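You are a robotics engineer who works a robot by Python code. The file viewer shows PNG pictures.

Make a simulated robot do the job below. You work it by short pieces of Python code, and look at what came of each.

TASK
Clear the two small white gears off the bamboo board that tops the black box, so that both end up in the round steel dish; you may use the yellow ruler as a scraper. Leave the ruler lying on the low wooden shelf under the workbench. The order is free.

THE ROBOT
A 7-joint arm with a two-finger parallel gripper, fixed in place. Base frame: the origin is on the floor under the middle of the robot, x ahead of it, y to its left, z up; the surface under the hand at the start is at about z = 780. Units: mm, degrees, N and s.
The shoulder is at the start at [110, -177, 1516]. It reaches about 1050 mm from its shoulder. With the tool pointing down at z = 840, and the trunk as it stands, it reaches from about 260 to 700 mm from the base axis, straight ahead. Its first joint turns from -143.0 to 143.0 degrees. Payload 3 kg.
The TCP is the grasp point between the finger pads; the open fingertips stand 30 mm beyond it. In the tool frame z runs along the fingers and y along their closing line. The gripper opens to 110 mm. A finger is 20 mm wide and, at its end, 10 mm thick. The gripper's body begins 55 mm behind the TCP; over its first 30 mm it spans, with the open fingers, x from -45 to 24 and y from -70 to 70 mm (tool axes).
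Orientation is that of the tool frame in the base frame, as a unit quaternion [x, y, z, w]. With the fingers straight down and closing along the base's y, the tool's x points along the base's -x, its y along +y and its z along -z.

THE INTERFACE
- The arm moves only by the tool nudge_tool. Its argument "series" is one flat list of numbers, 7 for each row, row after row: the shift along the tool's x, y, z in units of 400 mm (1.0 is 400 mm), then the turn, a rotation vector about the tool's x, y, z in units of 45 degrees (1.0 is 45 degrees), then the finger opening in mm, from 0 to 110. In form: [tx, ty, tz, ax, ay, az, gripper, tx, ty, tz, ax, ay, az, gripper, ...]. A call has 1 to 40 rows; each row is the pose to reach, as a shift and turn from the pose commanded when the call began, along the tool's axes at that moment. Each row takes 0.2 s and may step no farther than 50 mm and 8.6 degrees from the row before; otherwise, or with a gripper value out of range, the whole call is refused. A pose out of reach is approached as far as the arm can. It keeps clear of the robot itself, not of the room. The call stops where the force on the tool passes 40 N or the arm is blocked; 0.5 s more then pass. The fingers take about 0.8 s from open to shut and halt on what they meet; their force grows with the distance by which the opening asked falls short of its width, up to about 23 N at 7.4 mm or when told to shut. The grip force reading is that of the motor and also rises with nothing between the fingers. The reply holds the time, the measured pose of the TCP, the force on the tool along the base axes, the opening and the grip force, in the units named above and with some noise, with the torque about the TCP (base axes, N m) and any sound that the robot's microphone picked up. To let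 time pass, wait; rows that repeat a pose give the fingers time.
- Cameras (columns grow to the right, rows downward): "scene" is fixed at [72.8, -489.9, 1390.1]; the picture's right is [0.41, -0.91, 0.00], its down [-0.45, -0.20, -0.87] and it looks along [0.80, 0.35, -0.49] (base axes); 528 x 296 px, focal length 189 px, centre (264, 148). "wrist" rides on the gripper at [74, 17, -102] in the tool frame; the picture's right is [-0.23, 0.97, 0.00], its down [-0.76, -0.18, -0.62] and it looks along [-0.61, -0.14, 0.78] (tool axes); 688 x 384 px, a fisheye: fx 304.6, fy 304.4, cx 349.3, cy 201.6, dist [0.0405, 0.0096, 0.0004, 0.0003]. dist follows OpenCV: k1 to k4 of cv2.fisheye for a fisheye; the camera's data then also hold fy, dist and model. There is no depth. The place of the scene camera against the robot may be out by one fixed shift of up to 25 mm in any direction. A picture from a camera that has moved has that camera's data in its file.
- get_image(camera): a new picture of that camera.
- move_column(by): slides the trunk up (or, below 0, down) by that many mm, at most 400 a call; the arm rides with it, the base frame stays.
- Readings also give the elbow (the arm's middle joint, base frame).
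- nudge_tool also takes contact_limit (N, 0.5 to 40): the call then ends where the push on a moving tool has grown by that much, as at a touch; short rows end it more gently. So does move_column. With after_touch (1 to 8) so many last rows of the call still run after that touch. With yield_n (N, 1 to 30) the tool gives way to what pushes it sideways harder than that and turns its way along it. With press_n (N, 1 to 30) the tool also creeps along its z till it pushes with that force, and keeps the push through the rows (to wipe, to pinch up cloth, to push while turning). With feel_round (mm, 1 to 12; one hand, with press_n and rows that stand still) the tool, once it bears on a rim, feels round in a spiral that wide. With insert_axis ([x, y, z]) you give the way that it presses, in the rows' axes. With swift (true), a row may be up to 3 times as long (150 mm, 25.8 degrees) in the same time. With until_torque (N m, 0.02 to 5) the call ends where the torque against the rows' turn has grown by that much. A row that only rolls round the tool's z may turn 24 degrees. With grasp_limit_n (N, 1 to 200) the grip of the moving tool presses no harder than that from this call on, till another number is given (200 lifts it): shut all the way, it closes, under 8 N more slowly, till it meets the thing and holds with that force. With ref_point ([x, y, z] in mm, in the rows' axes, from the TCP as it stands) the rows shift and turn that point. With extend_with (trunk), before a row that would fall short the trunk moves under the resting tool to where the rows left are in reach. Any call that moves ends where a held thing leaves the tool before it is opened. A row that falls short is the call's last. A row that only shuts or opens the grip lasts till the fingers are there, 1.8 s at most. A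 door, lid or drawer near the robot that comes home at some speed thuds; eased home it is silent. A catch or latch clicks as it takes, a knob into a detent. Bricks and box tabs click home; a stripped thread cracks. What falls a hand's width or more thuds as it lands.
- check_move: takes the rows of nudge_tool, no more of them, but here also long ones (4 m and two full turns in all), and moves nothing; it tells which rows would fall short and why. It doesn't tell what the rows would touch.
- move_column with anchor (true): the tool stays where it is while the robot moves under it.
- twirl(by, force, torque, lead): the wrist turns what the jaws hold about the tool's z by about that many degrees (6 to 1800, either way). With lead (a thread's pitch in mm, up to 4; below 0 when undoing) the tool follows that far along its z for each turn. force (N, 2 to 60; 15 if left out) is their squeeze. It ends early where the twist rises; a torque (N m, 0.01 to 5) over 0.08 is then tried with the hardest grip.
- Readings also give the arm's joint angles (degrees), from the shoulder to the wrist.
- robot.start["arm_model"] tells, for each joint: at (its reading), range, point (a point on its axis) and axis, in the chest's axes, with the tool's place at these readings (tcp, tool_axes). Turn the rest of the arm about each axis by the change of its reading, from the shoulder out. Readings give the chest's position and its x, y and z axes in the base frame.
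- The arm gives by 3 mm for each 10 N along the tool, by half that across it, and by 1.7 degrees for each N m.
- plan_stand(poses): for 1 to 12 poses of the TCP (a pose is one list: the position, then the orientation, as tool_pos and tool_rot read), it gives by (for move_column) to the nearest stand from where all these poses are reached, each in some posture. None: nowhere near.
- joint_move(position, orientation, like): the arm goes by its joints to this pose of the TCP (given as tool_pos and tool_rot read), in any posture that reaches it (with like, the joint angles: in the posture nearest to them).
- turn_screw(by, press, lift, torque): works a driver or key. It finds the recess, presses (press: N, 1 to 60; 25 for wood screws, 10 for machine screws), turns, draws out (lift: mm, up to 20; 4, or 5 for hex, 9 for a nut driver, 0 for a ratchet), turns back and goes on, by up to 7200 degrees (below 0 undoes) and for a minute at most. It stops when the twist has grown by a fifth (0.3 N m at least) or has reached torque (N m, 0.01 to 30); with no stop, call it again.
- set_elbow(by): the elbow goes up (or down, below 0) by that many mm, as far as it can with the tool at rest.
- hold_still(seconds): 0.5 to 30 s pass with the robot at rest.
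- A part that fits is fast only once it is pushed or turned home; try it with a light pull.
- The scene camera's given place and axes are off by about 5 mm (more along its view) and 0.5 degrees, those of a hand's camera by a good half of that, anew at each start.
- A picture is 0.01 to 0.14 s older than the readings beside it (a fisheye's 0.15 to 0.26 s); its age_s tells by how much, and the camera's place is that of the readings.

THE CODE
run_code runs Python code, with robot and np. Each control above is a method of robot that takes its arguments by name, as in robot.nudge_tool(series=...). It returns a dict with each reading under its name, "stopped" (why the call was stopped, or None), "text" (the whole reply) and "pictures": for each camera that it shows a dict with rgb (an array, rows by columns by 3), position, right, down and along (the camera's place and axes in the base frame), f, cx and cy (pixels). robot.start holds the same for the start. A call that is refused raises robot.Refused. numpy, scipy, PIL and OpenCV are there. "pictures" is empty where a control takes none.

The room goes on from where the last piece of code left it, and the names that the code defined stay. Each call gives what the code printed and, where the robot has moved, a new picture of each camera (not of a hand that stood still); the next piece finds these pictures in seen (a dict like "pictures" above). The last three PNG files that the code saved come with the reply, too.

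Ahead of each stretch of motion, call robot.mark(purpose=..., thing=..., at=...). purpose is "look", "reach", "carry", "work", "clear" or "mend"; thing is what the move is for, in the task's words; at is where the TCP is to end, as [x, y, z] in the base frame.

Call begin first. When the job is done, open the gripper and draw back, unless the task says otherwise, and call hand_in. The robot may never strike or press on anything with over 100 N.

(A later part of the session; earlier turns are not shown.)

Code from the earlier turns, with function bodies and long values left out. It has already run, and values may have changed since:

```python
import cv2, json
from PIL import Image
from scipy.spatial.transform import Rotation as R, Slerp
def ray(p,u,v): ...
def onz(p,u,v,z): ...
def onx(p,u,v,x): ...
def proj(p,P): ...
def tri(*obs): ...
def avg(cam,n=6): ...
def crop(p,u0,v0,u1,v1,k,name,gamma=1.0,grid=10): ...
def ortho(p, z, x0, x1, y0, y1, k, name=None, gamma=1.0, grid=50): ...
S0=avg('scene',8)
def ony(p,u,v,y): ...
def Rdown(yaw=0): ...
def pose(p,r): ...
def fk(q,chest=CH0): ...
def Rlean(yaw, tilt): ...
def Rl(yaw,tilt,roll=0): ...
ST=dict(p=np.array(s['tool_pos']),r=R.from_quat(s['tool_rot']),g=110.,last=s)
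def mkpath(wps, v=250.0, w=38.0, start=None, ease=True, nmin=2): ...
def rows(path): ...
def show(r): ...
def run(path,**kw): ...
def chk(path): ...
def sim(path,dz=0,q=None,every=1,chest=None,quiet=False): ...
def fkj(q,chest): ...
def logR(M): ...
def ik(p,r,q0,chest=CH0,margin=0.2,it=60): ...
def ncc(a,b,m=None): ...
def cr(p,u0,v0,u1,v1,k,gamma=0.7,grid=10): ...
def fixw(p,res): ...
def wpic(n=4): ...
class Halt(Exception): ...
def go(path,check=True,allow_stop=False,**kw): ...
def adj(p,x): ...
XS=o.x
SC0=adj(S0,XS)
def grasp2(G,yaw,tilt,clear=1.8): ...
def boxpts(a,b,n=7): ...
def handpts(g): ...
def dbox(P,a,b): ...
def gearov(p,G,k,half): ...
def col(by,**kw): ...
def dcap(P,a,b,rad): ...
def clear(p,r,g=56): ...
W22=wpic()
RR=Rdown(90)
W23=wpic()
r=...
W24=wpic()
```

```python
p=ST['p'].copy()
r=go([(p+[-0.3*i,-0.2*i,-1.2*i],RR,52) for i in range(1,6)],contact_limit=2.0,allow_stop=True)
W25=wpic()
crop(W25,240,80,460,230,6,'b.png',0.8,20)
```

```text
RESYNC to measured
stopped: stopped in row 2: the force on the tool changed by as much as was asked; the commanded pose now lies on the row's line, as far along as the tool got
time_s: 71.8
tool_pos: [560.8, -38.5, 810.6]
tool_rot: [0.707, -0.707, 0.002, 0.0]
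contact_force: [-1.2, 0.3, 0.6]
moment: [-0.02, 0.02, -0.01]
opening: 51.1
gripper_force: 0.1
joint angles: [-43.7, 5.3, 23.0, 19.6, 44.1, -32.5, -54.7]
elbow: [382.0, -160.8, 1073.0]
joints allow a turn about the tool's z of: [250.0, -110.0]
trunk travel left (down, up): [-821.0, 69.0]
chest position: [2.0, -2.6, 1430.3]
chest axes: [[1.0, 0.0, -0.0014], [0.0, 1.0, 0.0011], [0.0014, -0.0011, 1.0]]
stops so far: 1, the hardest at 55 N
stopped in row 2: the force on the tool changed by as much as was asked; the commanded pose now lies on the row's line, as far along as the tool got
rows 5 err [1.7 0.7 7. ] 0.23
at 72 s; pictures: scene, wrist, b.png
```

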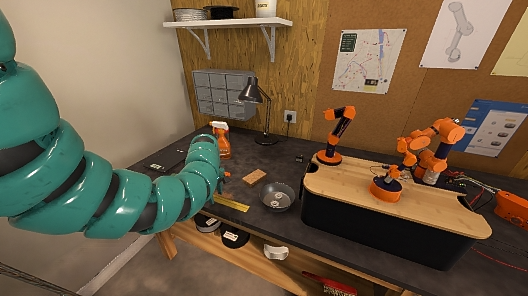

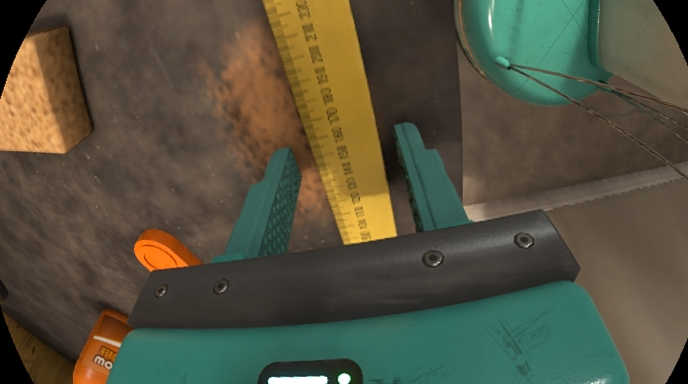

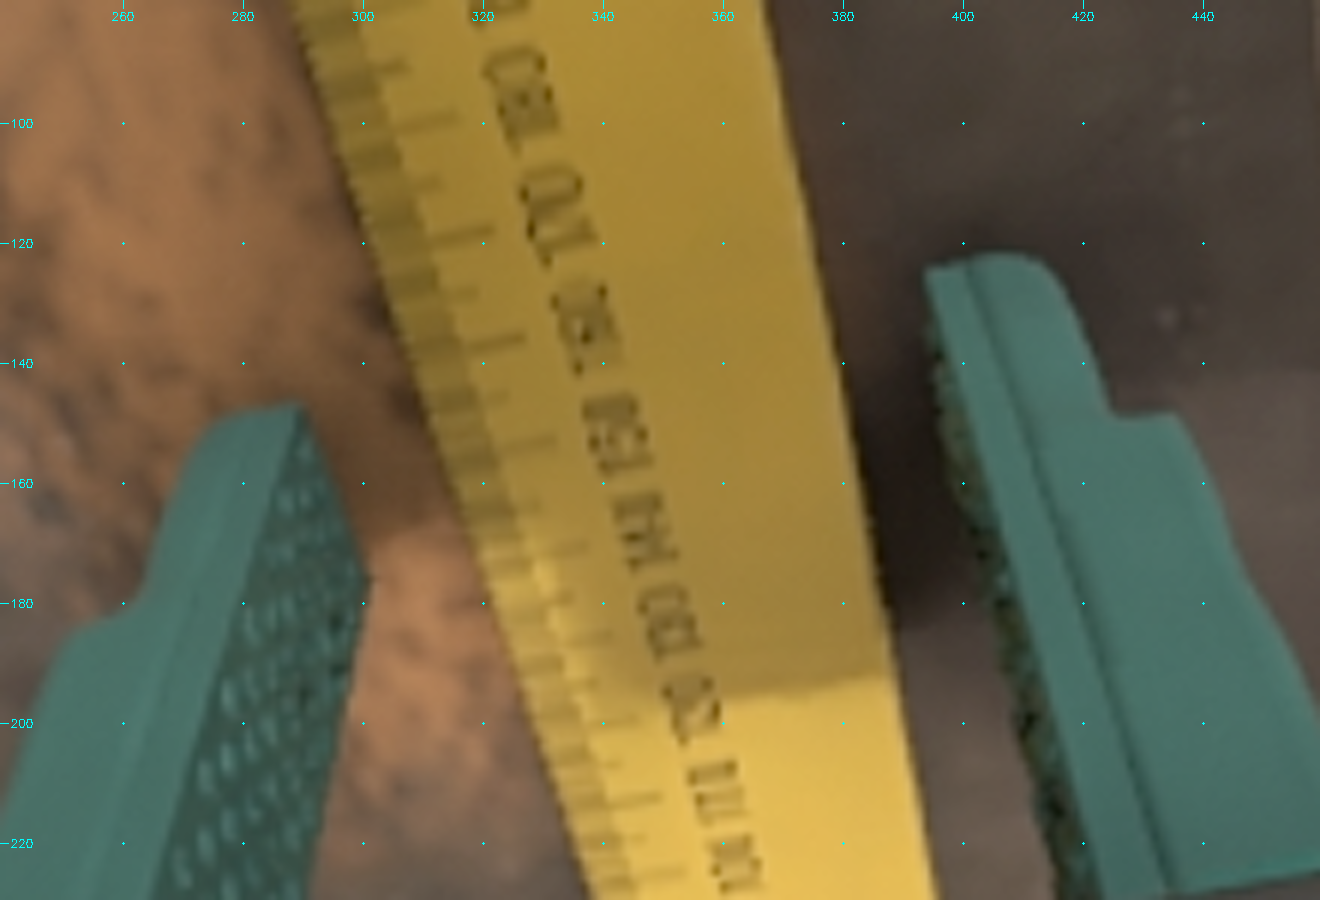

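```python
p=ST['p']+[0,0,-0.3]
r=go([(p,ST['r'],0)]*2,check=False,grasp_limit_n=14)
W26=wpic()
if 28<r['opening']<35:
    robot.mark(purpose='carry',thing='yellow ruler',at=[655,-220,240])
    try:
        r=go(mkpath([(ST['p']+[0,0,25],RR,0)],v=25,ease=False),contact_limit=8)
    finally:
        W27=wpic()
        Image.fromarray(np.hstack([cr(W26,260,60,440,240,4,0.7,20),cr(W27,260,60,440,240,4,0.7,20)])).save('a.png')
```

```text
stopped: None
time_s: 73.2
tool_pos: [561.0, -39.2, 810.4]
tool_rot: [-0.707, 0.707, 0.001, 0.0]
contact_force: [0.3, 0.8, -0.7]
moment: [0.01, -0.01, 0.02]
opening: 32.9
gripper_force: 13.3
joint angles: [-43.5, 5.3, 23.0, 19.6, 44.3, -32.6, -54.9]
elbow: [383.4, -163.7, 1072.6]
joints allow a turn about the tool's z of: [250.0, -110.0]
trunk travel left (down, up): [-821.0, 69.0]
chest position: [2.0, -2.6, 1430.3]
chest axes: [[1.0, 0.0, -0.0015], [0.0, 1.0, 0.0011], [0.0015, -0.0011, 1.0]]
stops so far: 1, the hardest at 55 N
rows 2 err [ 0.2 -0.7  0.1] 0.34
stopped: None
time_s: 74.7
tool_pos: [558.9, -38.0, 835.8]
tool_rot: [-0.707, 0.707, 0.005, 0.001]
contact_force: [0.3, -0.1, -0.3]
moment: [0.01, 0.0, 0.02]
opening: 32.8
gripper_force: 12.8
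joint angles: [-40.6, 5.4, 23.2, 21.2, 46.0, -34.2, -53.3]
elbow: [382.6, -170.8, 1082.2]
joints allow a turn about the tool's z of: [260.0, -120.0]
trunk travel left (down, up): [-821.0, 69.0]
chest position: [2.0, -2.5, 1430.3]
chest axes: [[1.0, 0.0, -0.0015], [0.0, 1.0, 0.0011], [0.0015, -0.0011, 1.0]]
stops so far: 1, the hardest at 55 N
rows 5 err [-1.9  0.5  0.5] 0.58
at 75 s; pictures: scene, wrist, a.png
```

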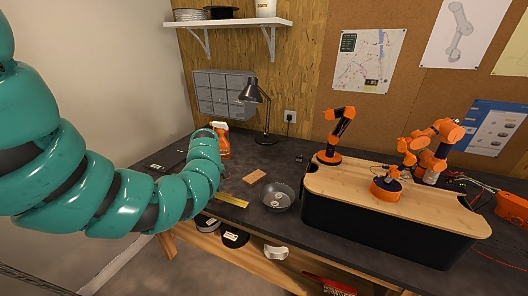

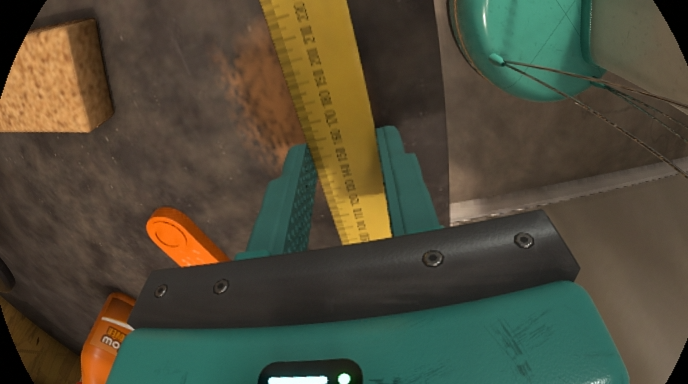

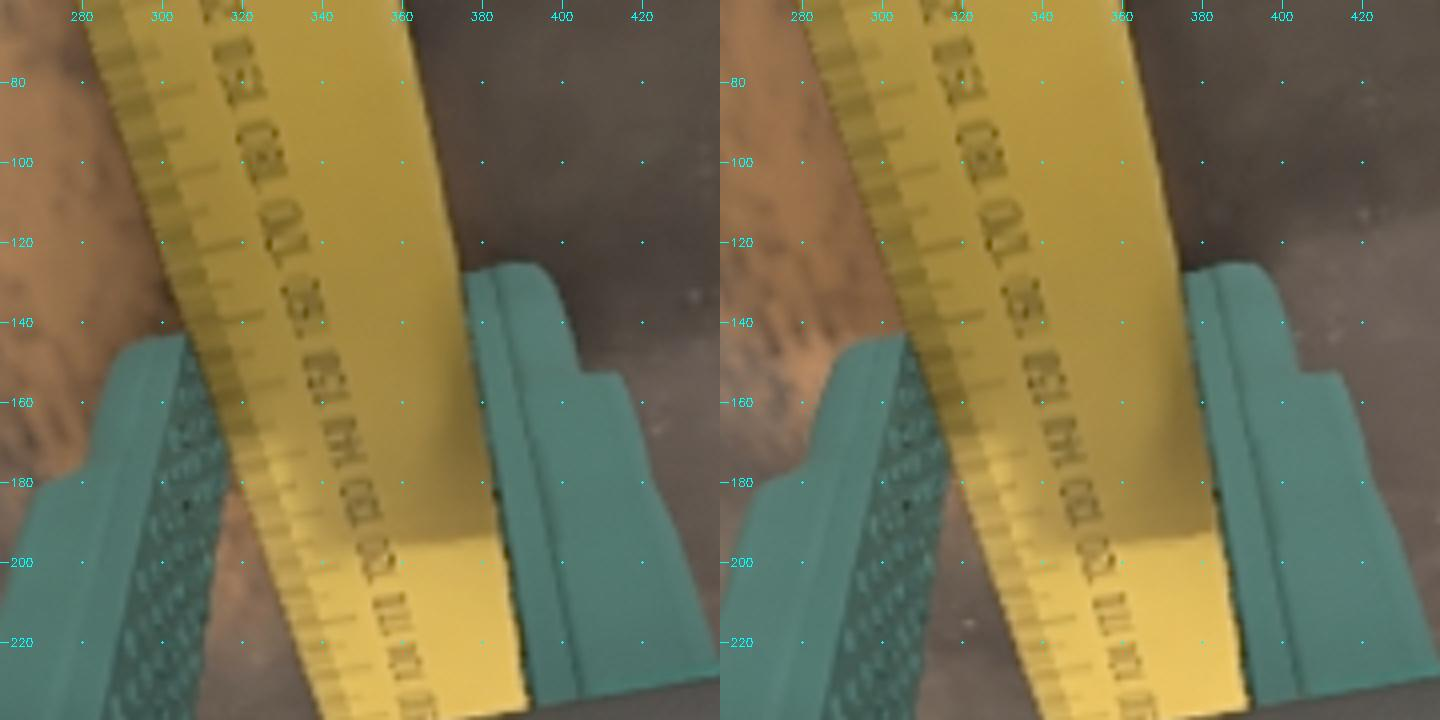

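```python
for z in (100,250,400): print(z,'base front',onz(W23,446,10,z),'rod foot',onz(W23,494,57,z))
r=go(mkpath([([520,-75,865],RR,0),([405,-220,875],RR,0)],v=150))
W28=wpic(); S28=adj(avg('scene',4),XS)
crop(W28,0,0,688,384,2.2,'b.png',0.75,40)
print(fk(np.array(r['joint angles']),np.array(r['chest position']))[2])
```

```text
100 base front [292.  -21.2 100. ] rod foot [161.2 128.7 100. ]
250 base front [335.5 -37.5 250. ] rod foot [227.8  86.  250. ]
400 base front [379.  -53.8 400. ] rod foot [294.3  43.3 400. ]
stopped: None
time_s: 77.8
tool_pos: [404.6, -219.8, 874.8]
tool_rot: [-0.707, 0.707, 0.005, 0.002]
contact_force: [-0.3, 0.0, -1.0]
moment: [-0.01, -0.02, 0.0]
opening: 32.8
gripper_force: 12.6
joint angles: [8.8, -1.6, 31.8, 34.4, 68.7, -35.2, -55.0]
elbow: [222.1, -344.3, 1109.2]
joints allow a turn about the tool's z of: [230.0, -120.0]
trunk travel left (down, up): [-821.0, 69.0]
chest position: [1.6, -2.8, 1430.0]
chest axes: [[1.0, -0.0001, -0.0008], [0.0001, 1.0, 0.0018], [0.0008, -0.0018, 1.0]]
stops so far: 1, the hardest at 55 N
rows 11 err [-0.4  0.2 -0.2] 0.62
[[ 108.5 -177.3 1515.1]
 [ 208.7 -192.8 1359.3]
 [ 204.4 -155.4 1240.6]
 [ 142.5 -381.3 1127. ]
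 [ 194.2 -345.7 1144.6]
 [ 331.7 -249.6 1100.7]
 [ 331.4 -249.  1040.7]]
at 78 s; pictures: scene, wrist, b.png
```

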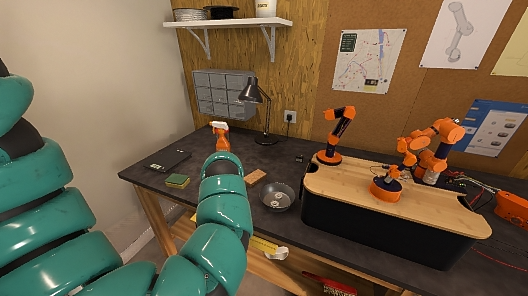

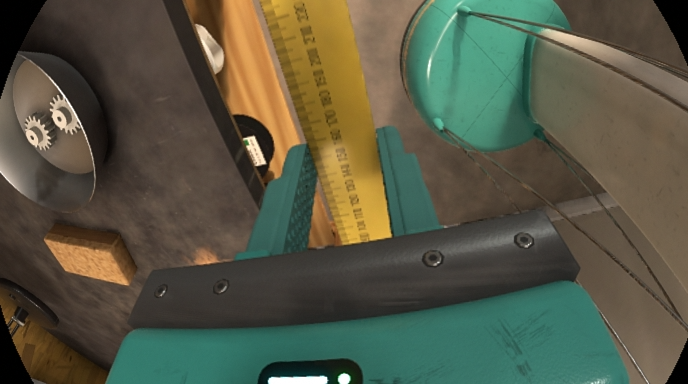

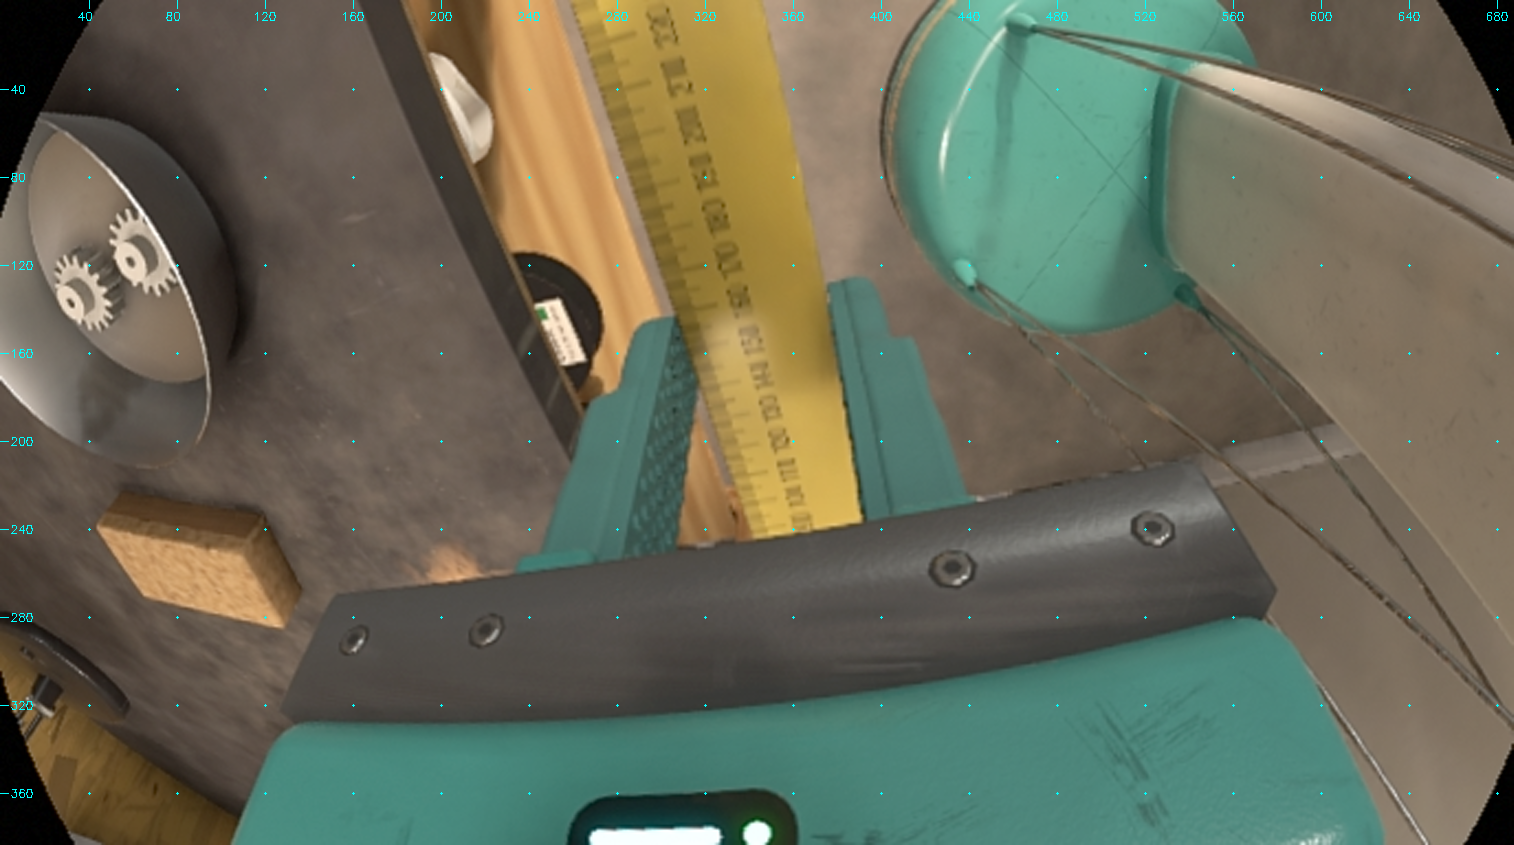

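```python
print('rod foot',tri((W23,494,57),(W28,438,123)),'base front',onz(W28,401,70,60))
print('label green',tri((W28,245,142),(SC0,235.3,236)))
for z in (180,200,220,240): print(z,'wrist',[onz(W28,u,v,z)[:2] for u,v in ((248,2),(267,45),(287,100),(302,140))],'scene',[onz(SC0,u,v,z)[:2] for u,v in ((210,251.7),(250,271.8),(286,290))])
print('bench edge',onz(W28,157,0,780),onz(W28,232,150,780))
r=col(-330)
W29=wpic(); S29=adj(avg('scene',4),XS)
crop(W29,0,0,688,384,2.2,'b.png',0.75,40)
```

```text
rod foot (array([216.9,  92.4, 220.8]), [2.6, 2.6]) base front [279.7 -29.5  60. ]
label green (array([759.9,  26.8, 216.7]), [4.6, 4.6])
180 wrist [array([ 623.5, -333.6]), array([ 612.7, -213.1]), array([610.2, -53. ]), array([607.9,  76.9])] scene [array([615.5, 140.3]), array([ 610.3, -157.2]), array([ 605.8, -384.2])]
200 wrist [array([ 617.5, -332.6]), array([ 607. , -215.1]), array([604.6, -59. ]), array([602.3,  67.6])] scene [array([606.6, 130. ]), array([ 601.5, -162.6]), array([ 597. , -385.8])]
220 wrist [array([ 611.6, -331.6]), array([ 601.3, -217.1]), array([599. , -65.1]), array([596.7,  58.2])] scene [array([597.7, 119.6]), array([ 592.6, -168. ]), array([ 588.3, -387.4])]
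240 wrist [array([ 605.6, -330.5]), array([ 595.6, -219.1]), array([593.3, -71.1]), array([591.1,  48.9])] scene [array([588.8, 109.3]), array([ 583.8, -173.4]), array([ 579.5, -389. ])]
bench edge [ 501.7 -328.5  780. ] [ 495.3 -208.7  780. ]
stopped: None
time_s: 82.6
tool_pos: [403.5, -218.1, 543.8]
tool_rot: [-0.707, 0.707, 0.005, 0.002]
contact_force: [-0.6, 1.2, -0.9]
moment: [-0.01, 0.03, -0.02]
opening: 32.8
gripper_force: 12.8
joint angles: [8.9, -1.6, 31.8, 34.5, 68.8, -35.3, -55.0]
elbow: [226.5, -343.7, 778.8]
trunk travel left (down, up): [-491.0, 399.0]
chest position: [1.8, -0.7, 1100.0]
chest axes: [[1.0, 0.0, -0.0008], [0.0, 1.0, 0.0018], [0.0008, -0.0018, 1.0]]
stops so far: 1, the hardest at 55 N
at 83 s; pictures: scene, wrist, b.png
```

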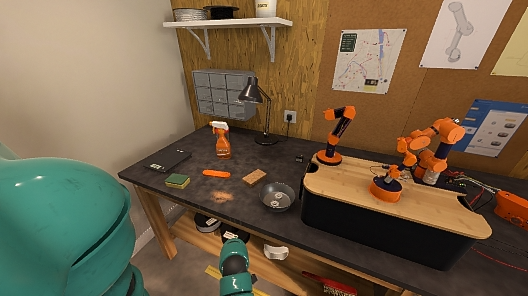

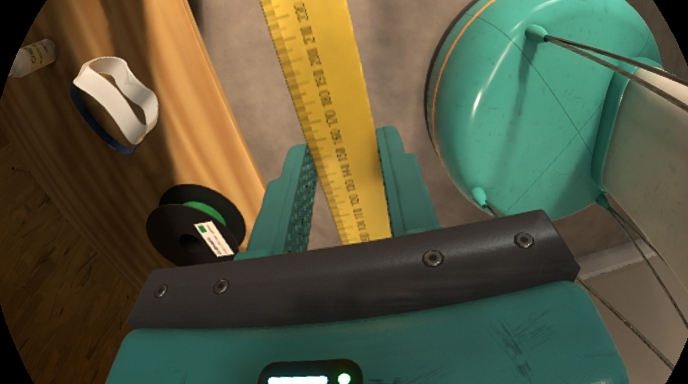

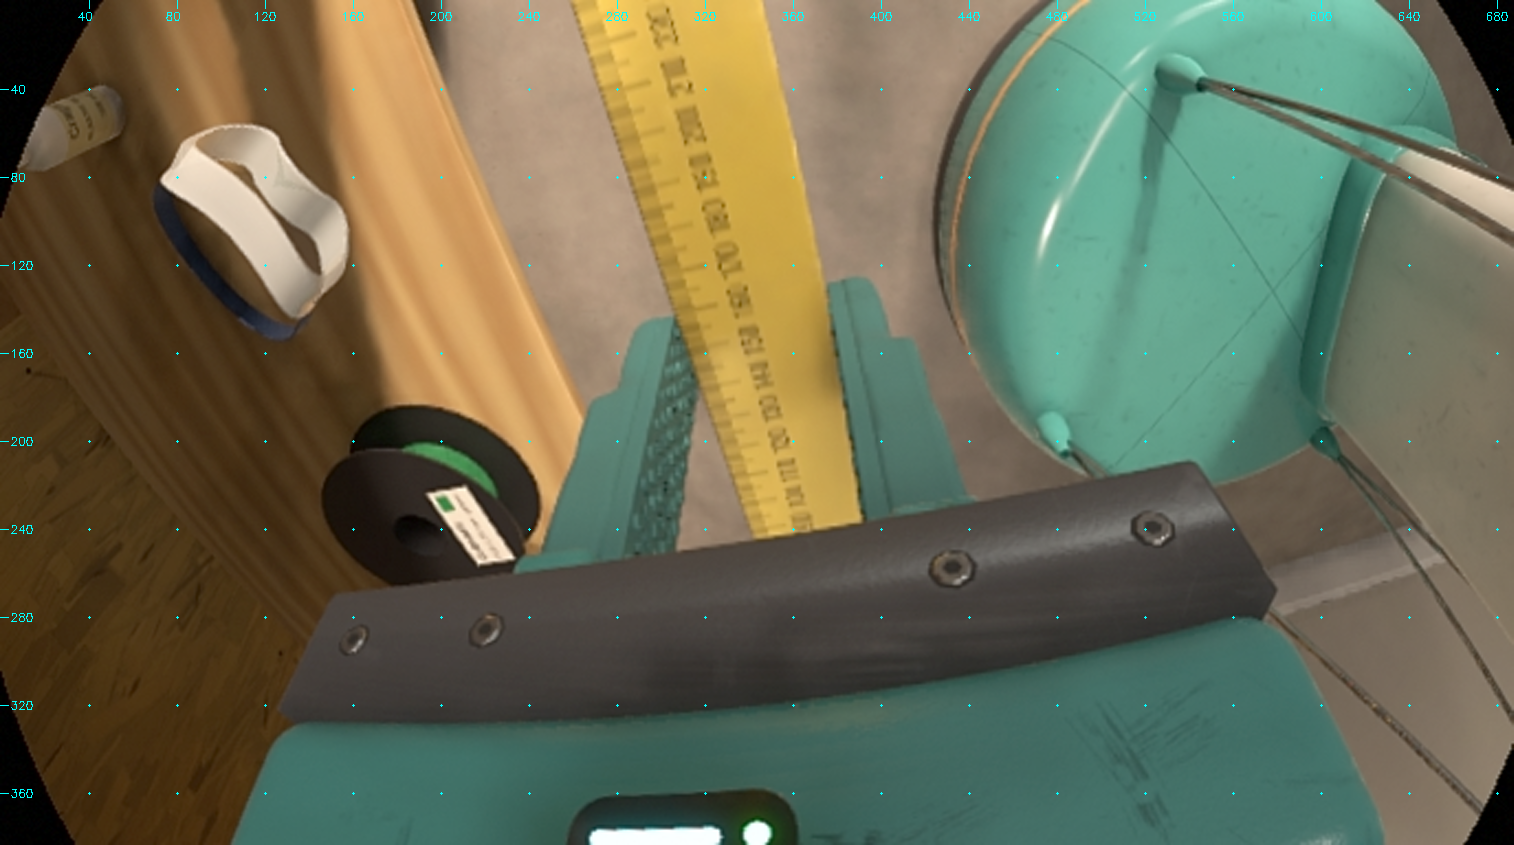

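```python
print('label green',tri((W28,245,142),(W29,201,228)),tri((W28,245,142),(W29,201,228),(SC0,235.3,236)))
for z in (160,180,200,220): print(z,'W29',[onz(W29,u,v,z)[:2] for u,v in ((185,2),(209,60),(236,120),(265,182))],'W28',[onz(W28,u,v,z)[:2] for u,v in ((250,2),(267,45),(287,100),(302,140))])
ims=[]
for z in (170,200):
    ims.append(np.hstack([ortho(p_,z,540,900,-480,200,0.85,gamma=.7,grid=100) for p_ in (W28,W29,SC0)]))
Image.fromarray(np.vstack(ims)).save('a.png')
print('base',[onz(W29,425,100,z) for z in (30,60,100)],tri((W28,458,10),(W29,527,30)))
```

```text
label green (array([733. ,   0.6, 270.6]), [1.4, 1.4]) (array([733.6,   5. , 267.1]), [4.3, 1.6, 5.8])
160 W29 [array([ 629.3, -356.2]), array([ 627.5, -252.6]), array([ 625. , -136.6]), array([623.9,   3.5])] W28 [array([ 624.5, -332.8]), array([ 618.4, -211.1]), array([615.9, -46.9]), array([613.4,  86.2])]
180 W29 [array([ 619.3, -353.6]), array([ 617.6, -254.2]), array([ 615.1, -143. ]), array([614.1,  -8.7])] W28 [array([ 618.7, -331.8]), array([ 612.7, -213.1]), array([610.2, -53. ]), array([607.9,  76.9])]
200 W29 [array([ 609.3, -351. ]), array([ 607.6, -255.9]), array([ 605.3, -149.5]), array([604.3, -20.9])] W28 [array([ 612.8, -330.9]), array([ 607. , -215.1]), array([604.6, -59. ]), array([602.3,  67.6])]
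220 W29 [array([ 599.3, -348.4]), array([ 597.7, -257.6]), array([ 595.5, -155.9]), array([594.5, -33.1])] W28 [array([ 607. , -329.9]), array([ 601.3, -217.1]), array([599. , -65.1]), array([596.7,  58.2])]
base [array([273.9, -40.6,  30. ]), array([279.3, -52.9,  60. ]), array([286.6, -69.3, 100. ])] (array([ 129.6, -200.4,  198.3]), [0.2, 0.2])
at 83 s; pictures: a.png
```

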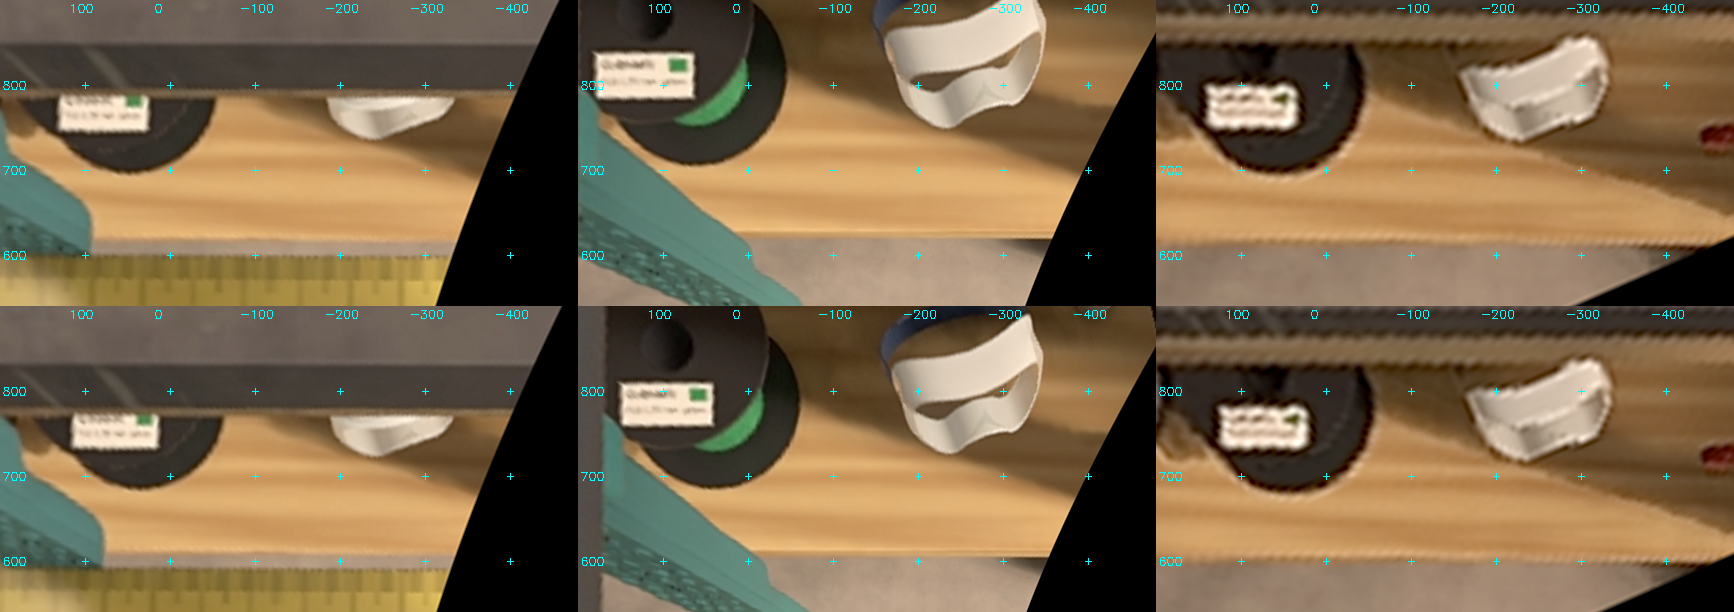

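```python
robot.mark(purpose='carry',thing='yellow ruler',at=[660,-228,233])
r=col(-245)
W30=wpic(); S30=adj(avg('scene',4),XS)
crop(W30,0,0,688,384,2.2,'b.png',0.75,40)
pa=mkpath([([600,-226,292],RR,0),([658,-228,262],RR,0)],v=140)
chk(pa+mkpath([([660,-228,222],RR,0)],v=60,start=pa[-1]))
Image.fromarray(np.hstack([ortho(p_,202,540,860,-420,100,1.6,gamma=.7,grid=50) for p_ in (W29,W30)])).save('a.png')
```

```text
stopped: None
time_s: 86.2
tool_pos: [404.2, -218.4, 298.0]
tool_rot: [-0.707, 0.707, 0.005, 0.002]
contact_force: [1.2, -0.4, -0.9]
moment: [0.0, 0.01, 0.04]
opening: 32.8
gripper_force: 12.9
joint angles: [9.1, -1.6, 31.7, 34.5, 68.6, -35.3, -55.2]
elbow: [227.4, -342.2, 535.5]
trunk travel left (down, up): [-246.0, 644.0]
chest position: [0.1, -1.4, 856.0]
chest axes: [[1.0, 0.0, -0.0008], [0.0, 1.0, 0.0018], [0.0008, -0.0018, 1.0]]
stops so far: 1, the hardest at 55 N
every row is in reach
at 86 s; pictures: scene, wrist, b.png, a.png
```

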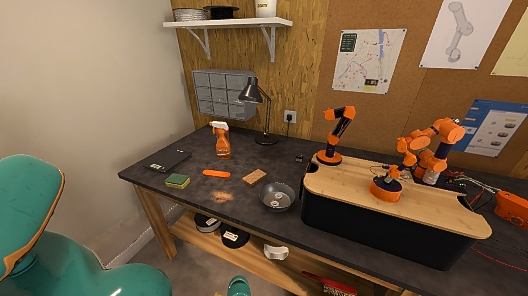

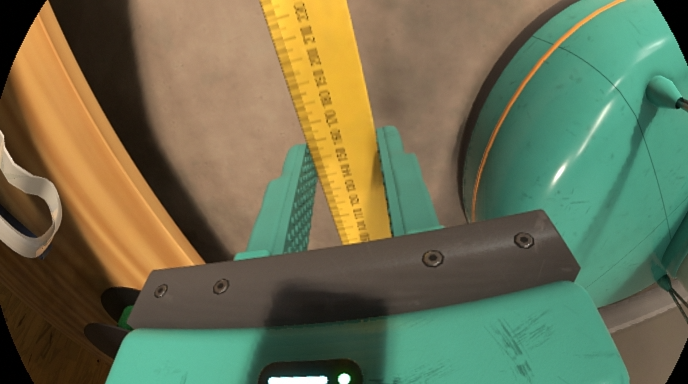

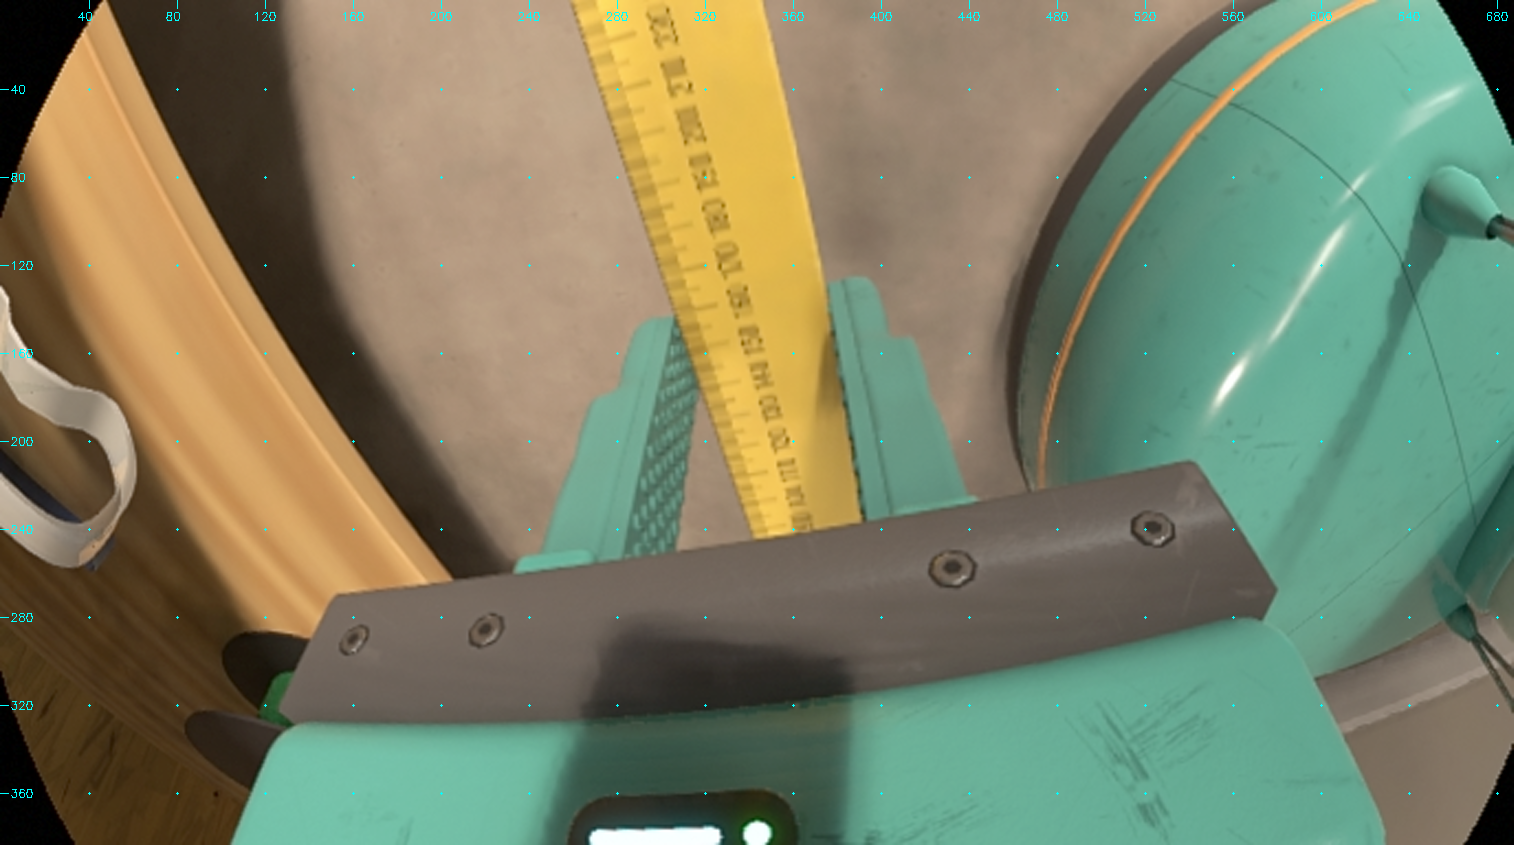

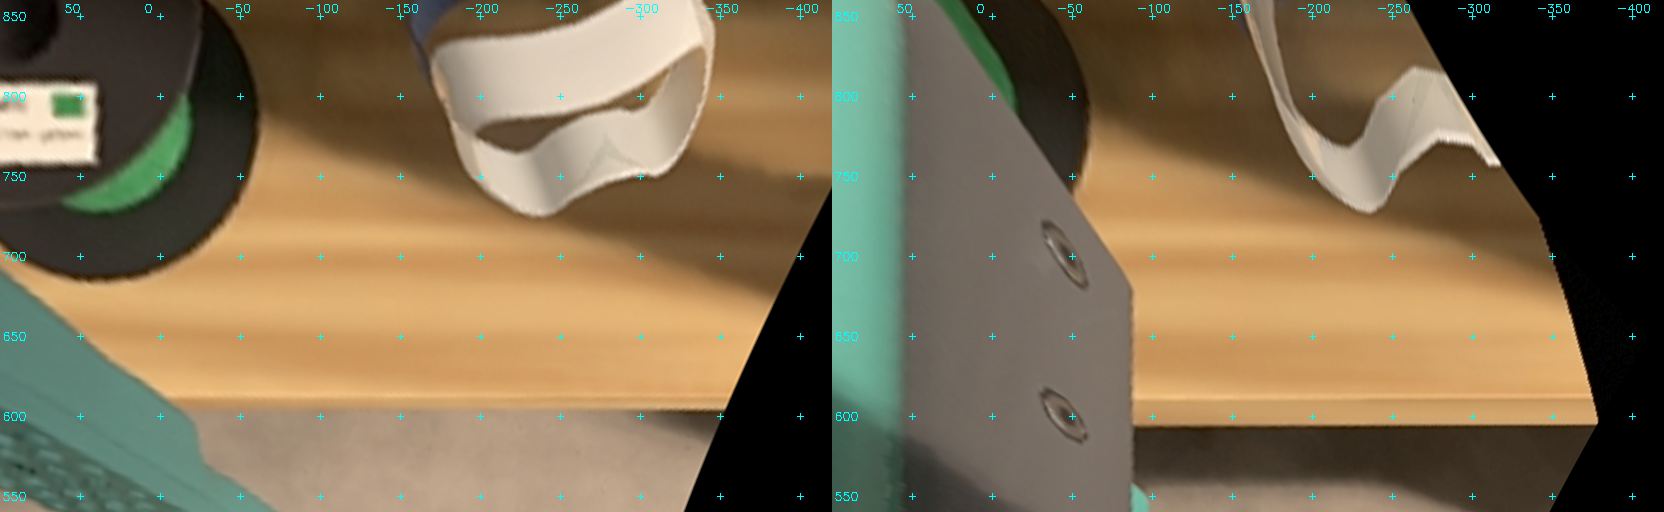

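```python
robot.mark(purpose='carry',thing='yellow ruler',at=[662,-228,232])
r=go(mkpath([([580,-226,276],RR,0),([661,-228,258],RR,0)],v=120))
W31=wpic(); S31=adj(avg('scene',4),XS)
crop(W31,0,0,688,384,2.2,'b.png',0.75,40)
print(R.from_quat(r['tool_rot']).as_matrix().round(4).tolist())
```

```text
RESYNC to measured
stopped: None
time_s: 89.8
tool_pos: [660.4, -230.8, 257.7]
tool_rot: [-0.707, 0.707, 0.0, 0.001]
contact_force: [0.0, -0.7, 0.2]
moment: [0.05, 0.0, 0.01]
opening: 32.8
gripper_force: 12.4
joint angles: [-32.7, 12.0, 25.2, 10.2, 38.5, -29.8, -92.9]
elbow: [450.0, -220.7, 543.1]
joints allow a turn about the tool's z of: [280.0, -80.0]
trunk travel left (down, up): [-246.0, 644.0]
chest position: [0.3, -1.0, 854.8]
chest axes: [[1.0, 0.0, -0.0018], [0.0, 1.0, 0.0015], [0.0018, -0.0015, 1.0]]
stops so far: 1, the hardest at 55 N
rows 13 err [-0.6 -2.8 -0.3] 0.11
[[0.0, -1.0, 0.0014], [-1.0, 0.0, 0.0014], [-0.0014, -0.0014, -1.0]]
at 90 s; pictures: scene, wrist, b.png
```

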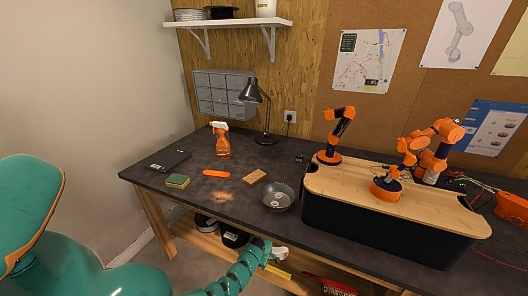

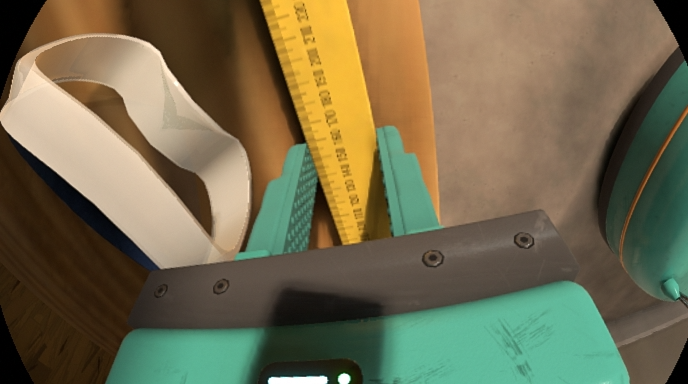

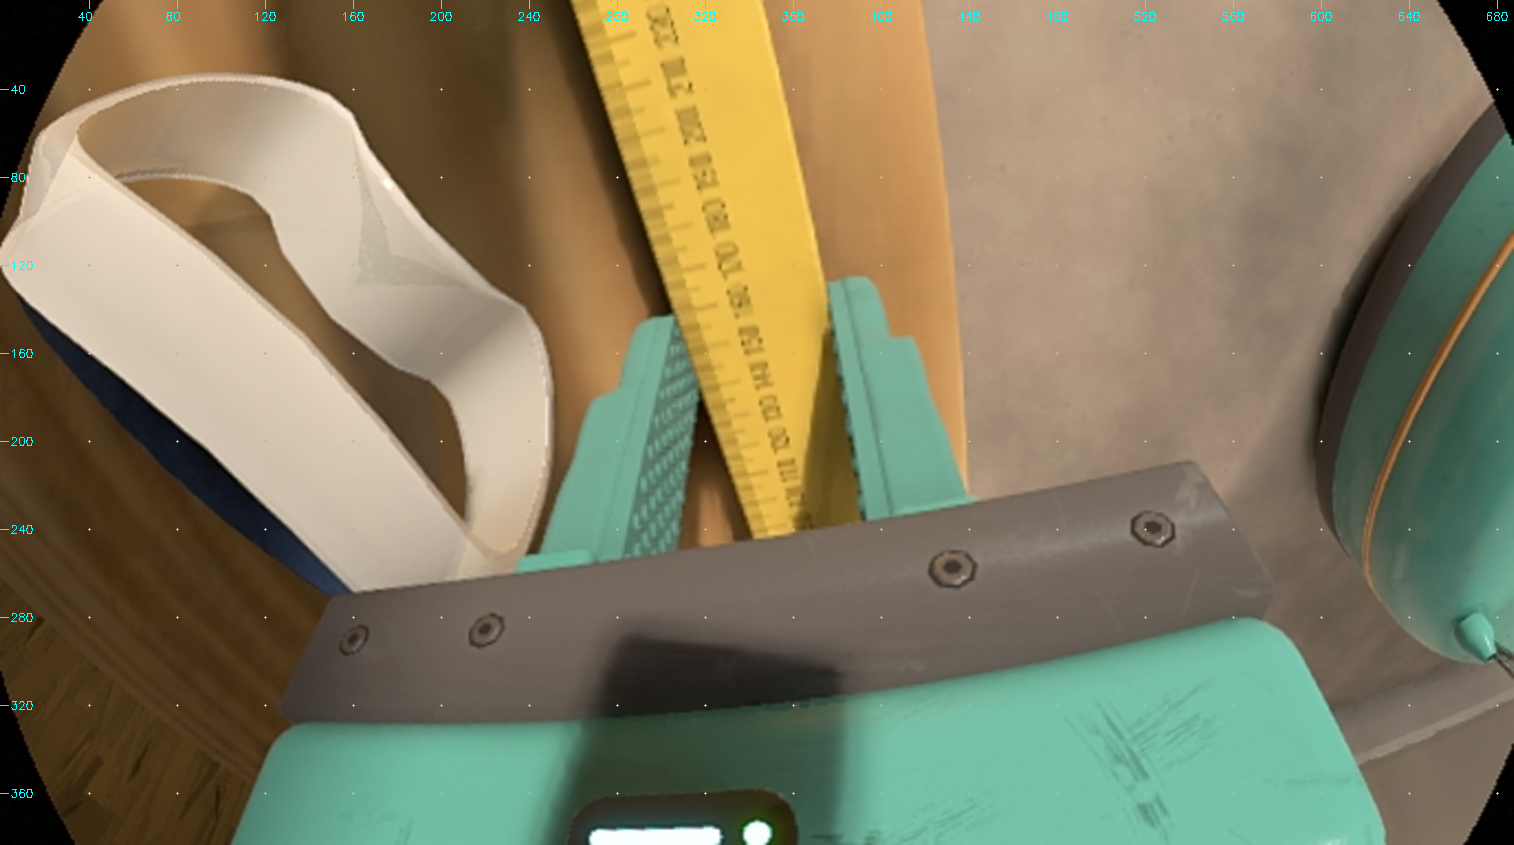

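```python
print('edge',[onz(W31,u,v,202) for u,v in ((418,2),(432,110),(438,210))])
p=ST['p'].copy()
r=go(mkpath([([661,-230,238],RR,0)],v=25,ease=False)+[(np.array([661,-230,z]),RR,0) for z in (235.5,233,230.5,228,225.5)],contact_limit=3,allow_stop=True)
W32=wpic()
```

```text
edge [array([ 610.1, -293.6,  202. ]), array([ 610.4, -234.9,  202. ]), array([ 611.7, -160.9,  202. ])]
RESYNC to measured
stopped: stopped in row 6: the force on the tool changed by as much as was asked; the commanded pose now lies on the row's line, as far along as the tool got
time_s: 91.5
tool_pos: [659.8, -230.7, 237.7]
tool_rot: [-0.707, 0.707, 0.0, 0.0]
contact_force: [0.8, 0.5, 0.7]
moment: [0.02, 0.01, 0.0]
opening: 32.8
gripper_force: 12.8
joint angles: [-34.9, 13.1, 24.9, 7.6, 36.4, -27.9, -96.5]
elbow: [452.9, -205.3, 539.8]
joints allow a turn about the tool's z of: [280.0, -80.0]
trunk travel left (down, up): [-246.0, 644.0]
chest position: [2.5, -1.6, 854.0]
chest axes: [[1.0, -0.0001, -0.0018], [0.0001, 1.0, 0.0014], [0.0018, -0.0014, 1.0]]
stops so far: 1, the hardest at 55 N
stopped in row 6: the force on the tool changed by as much as was asked; the commanded pose now lies on the row's line, as far along as the tool got
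rows 9 err [-1.2 -0.7 12.2] 0.0
at 92 s; pictures: scene, wrist
```

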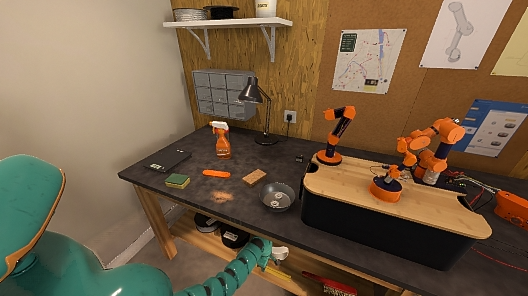

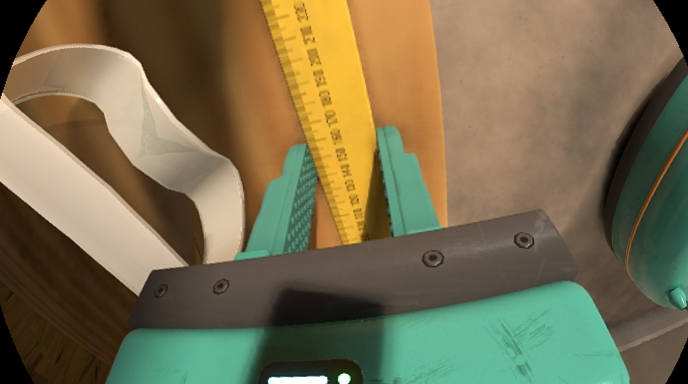

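```python
robot.mark(purpose='clear',thing='yellow ruler',at=[430,-225,298])
r=go([(ST['p'].copy(),ST['r'],50)],check=False)
r=go(mkpath([(ST['p']+[0,0,20],RR,50)],v=25,ease=False),contact_limit=8)
W33=wpic()
r=go(mkpath([([635,-230,280],RR,56),([560,-228,290],RR,66),([430,-225,298],RR,80)],v=140))
W34=wpic(); S34=adj(avg('scene',8),XS)
Image.fromarray(np.hstack([ortho(p_,208,540,860,-440,80,1.1,gamma=.7,grid=50) for p_ in (W33,W34,S34)])).save('a.png')
big=lambda p_:cv2.resize(p_['rgb'][90:296,110:528],None,fx=3.2,fy=3.2,interpolation=cv2.INTER_CUBIC)
Image.fromarray(np.vstack([big(S0),big(S34)])).save('b.png')
```

```text
RESYNC to measured
stopped: stopped in row 1: the force on the tool passed its limit at 50 N (the readings are from after the stop); the commanded pose is now the measured one
time_s: 92.5
tool_pos: [661.2, -230.0, 239.1]
tool_rot: [-0.707, 0.707, 0.0, 0.002]
contact_force: [-0.1, 0.0, -0.1]
mean force: [-0.11, -0.8, 1.48]
moment: [0.0, 0.01, 0.01]
opening: 43.0
gripper_force: 0.1
joint angles: [-35.0, 13.0, 25.0, 7.8, 36.8, -28.0, -96.3]
elbow: [451.5, -207.2, 537.6]
joints allow a turn about the tool's z of: [280.0, -80.0]
trunk travel left (down, up): [-246.0, 644.0]
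chest position: [2.6, -1.6, 854.1]
chest axes: [[1.0, 0.0, -0.0018], [0.0, 1.0, 0.0014], [0.0018, -0.0014, 1.0]]
stops so far: 2, the hardest at 55 N
stopped in row 1: the force on the tool passed its limit at 50 N (the readings are from after the stop); the commanded pose is now the measured one
rows 1 err [1.4 0.7 1.4] 0.23
Traceback (most recent call last):
  File "code51", line 3, in <module>
    r=go([(ST['p'].copy(),ST['r'],50)],check=False)
  File "code17", line 8, in go
    if r['stopped'] and not allow_stop: raise Halt(r['stopped'])
                                        ^^^^^^^^^^^^^^^^^^^^^^^^
Halt: stopped in row 1: the force on the tool passed its limit at 50 N (the readings are from after the stop); the commanded pose is now the measured one
at 93 s; hardest force stop 50 N; pictures: scene, wrist
```

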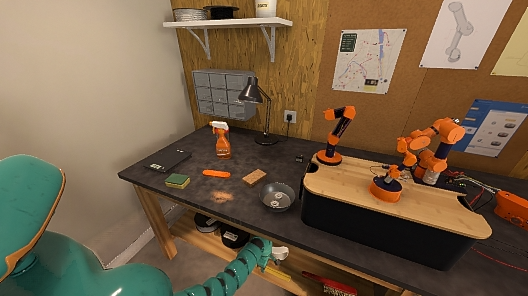

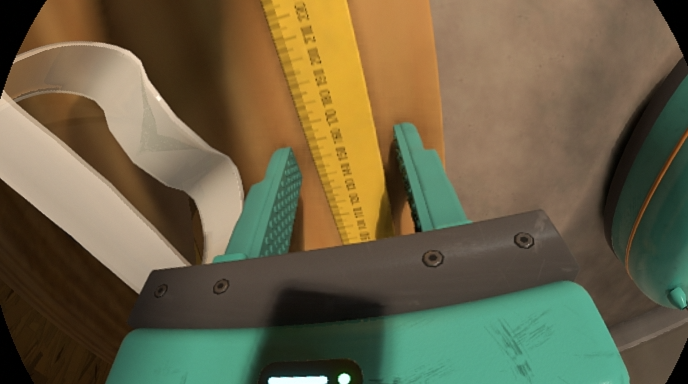

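```python
r=go(mkpath([(ST['p']+[0,0,22],ST['r'],50)],v=25,ease=False),contact_limit=8)
W33=wpic()
r=go(mkpath([([635,-230,282],RR,56),([560,-228,291],RR,66),([430,-225,298],RR,80)],v=130))
W34=wpic(); S34=adj(avg('scene',8),XS)
Image.fromarray(np.hstack([ortho(p_,208,540,860,-440,80,1.1,gamma=.7,grid=50) for p_ in (W33,W34,S34)])).save('a.png')
big=lambda p_:cv2.resize(p_['rgb'][90:296,110:528],None,fx=3.2,fy=3.2,interpolation=cv2.INTER_CUBIC)
Image.fromarray(np.vstack([big(S0),big(S34)])).save('b.png')
```

```text
stopped: None
time_s: 94.0
tool_pos: [660.8, -230.1, 261.4]
tool_rot: [-0.707, 0.707, 0.0, 0.002]
contact_force: [0.4, -0.6, 0.0]
moment: [0.04, -0.03, -0.01]
opening: 50.1
gripper_force: 0.0
joint angles: [-34.9, 12.0, 26.3, 9.7, 40.0, -29.7, -93.4]
elbow: [446.1, -217.0, 550.4]
joints allow a turn about the tool's z of: [280.0, -80.0]
trunk travel left (down, up): [-246.0, 644.0]
chest position: [2.6, -1.6, 854.1]
chest axes: [[1.0, 0.0, -0.0018], [0.0, 1.0, 0.0014], [0.0018, -0.0014, 1.0]]
stops so far: 2, the hardest at 55 N
rows 5 err [-0.4 -0.1  0.3] 0.0
stopped: None
time_s: 96.8
tool_pos: [428.0, -225.2, 298.5]
tool_rot: [-0.705, 0.709, 0.002, -0.001]
contact_force: [-0.2, 0.0, -0.3]
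moment: [0.03, -0.01, 0.01]
opening: 79.1
gripper_force: 0.1
joint angles: [4.0, -0.7, 32.2, 32.8, 68.8, -35.0, -55.8]
elbow: [248.6, -345.2, 538.6]
joints allow a turn about the tool's z of: [230.0, -110.0]
trunk travel left (down, up): [-246.0, 644.0]
chest position: [1.2, -0.5, 853.3]
chest axes: [[1.0, 0.0, -0.0008], [0.0, 1.0, 0.0018], [0.0008, -0.0018, 1.0]]
stops so far: 2, the hardest at 55 N
rows 12 err [-2.  -0.2  0.5] 0.41
at 97 s; pictures: scene, wrist, a.png, b.png
```

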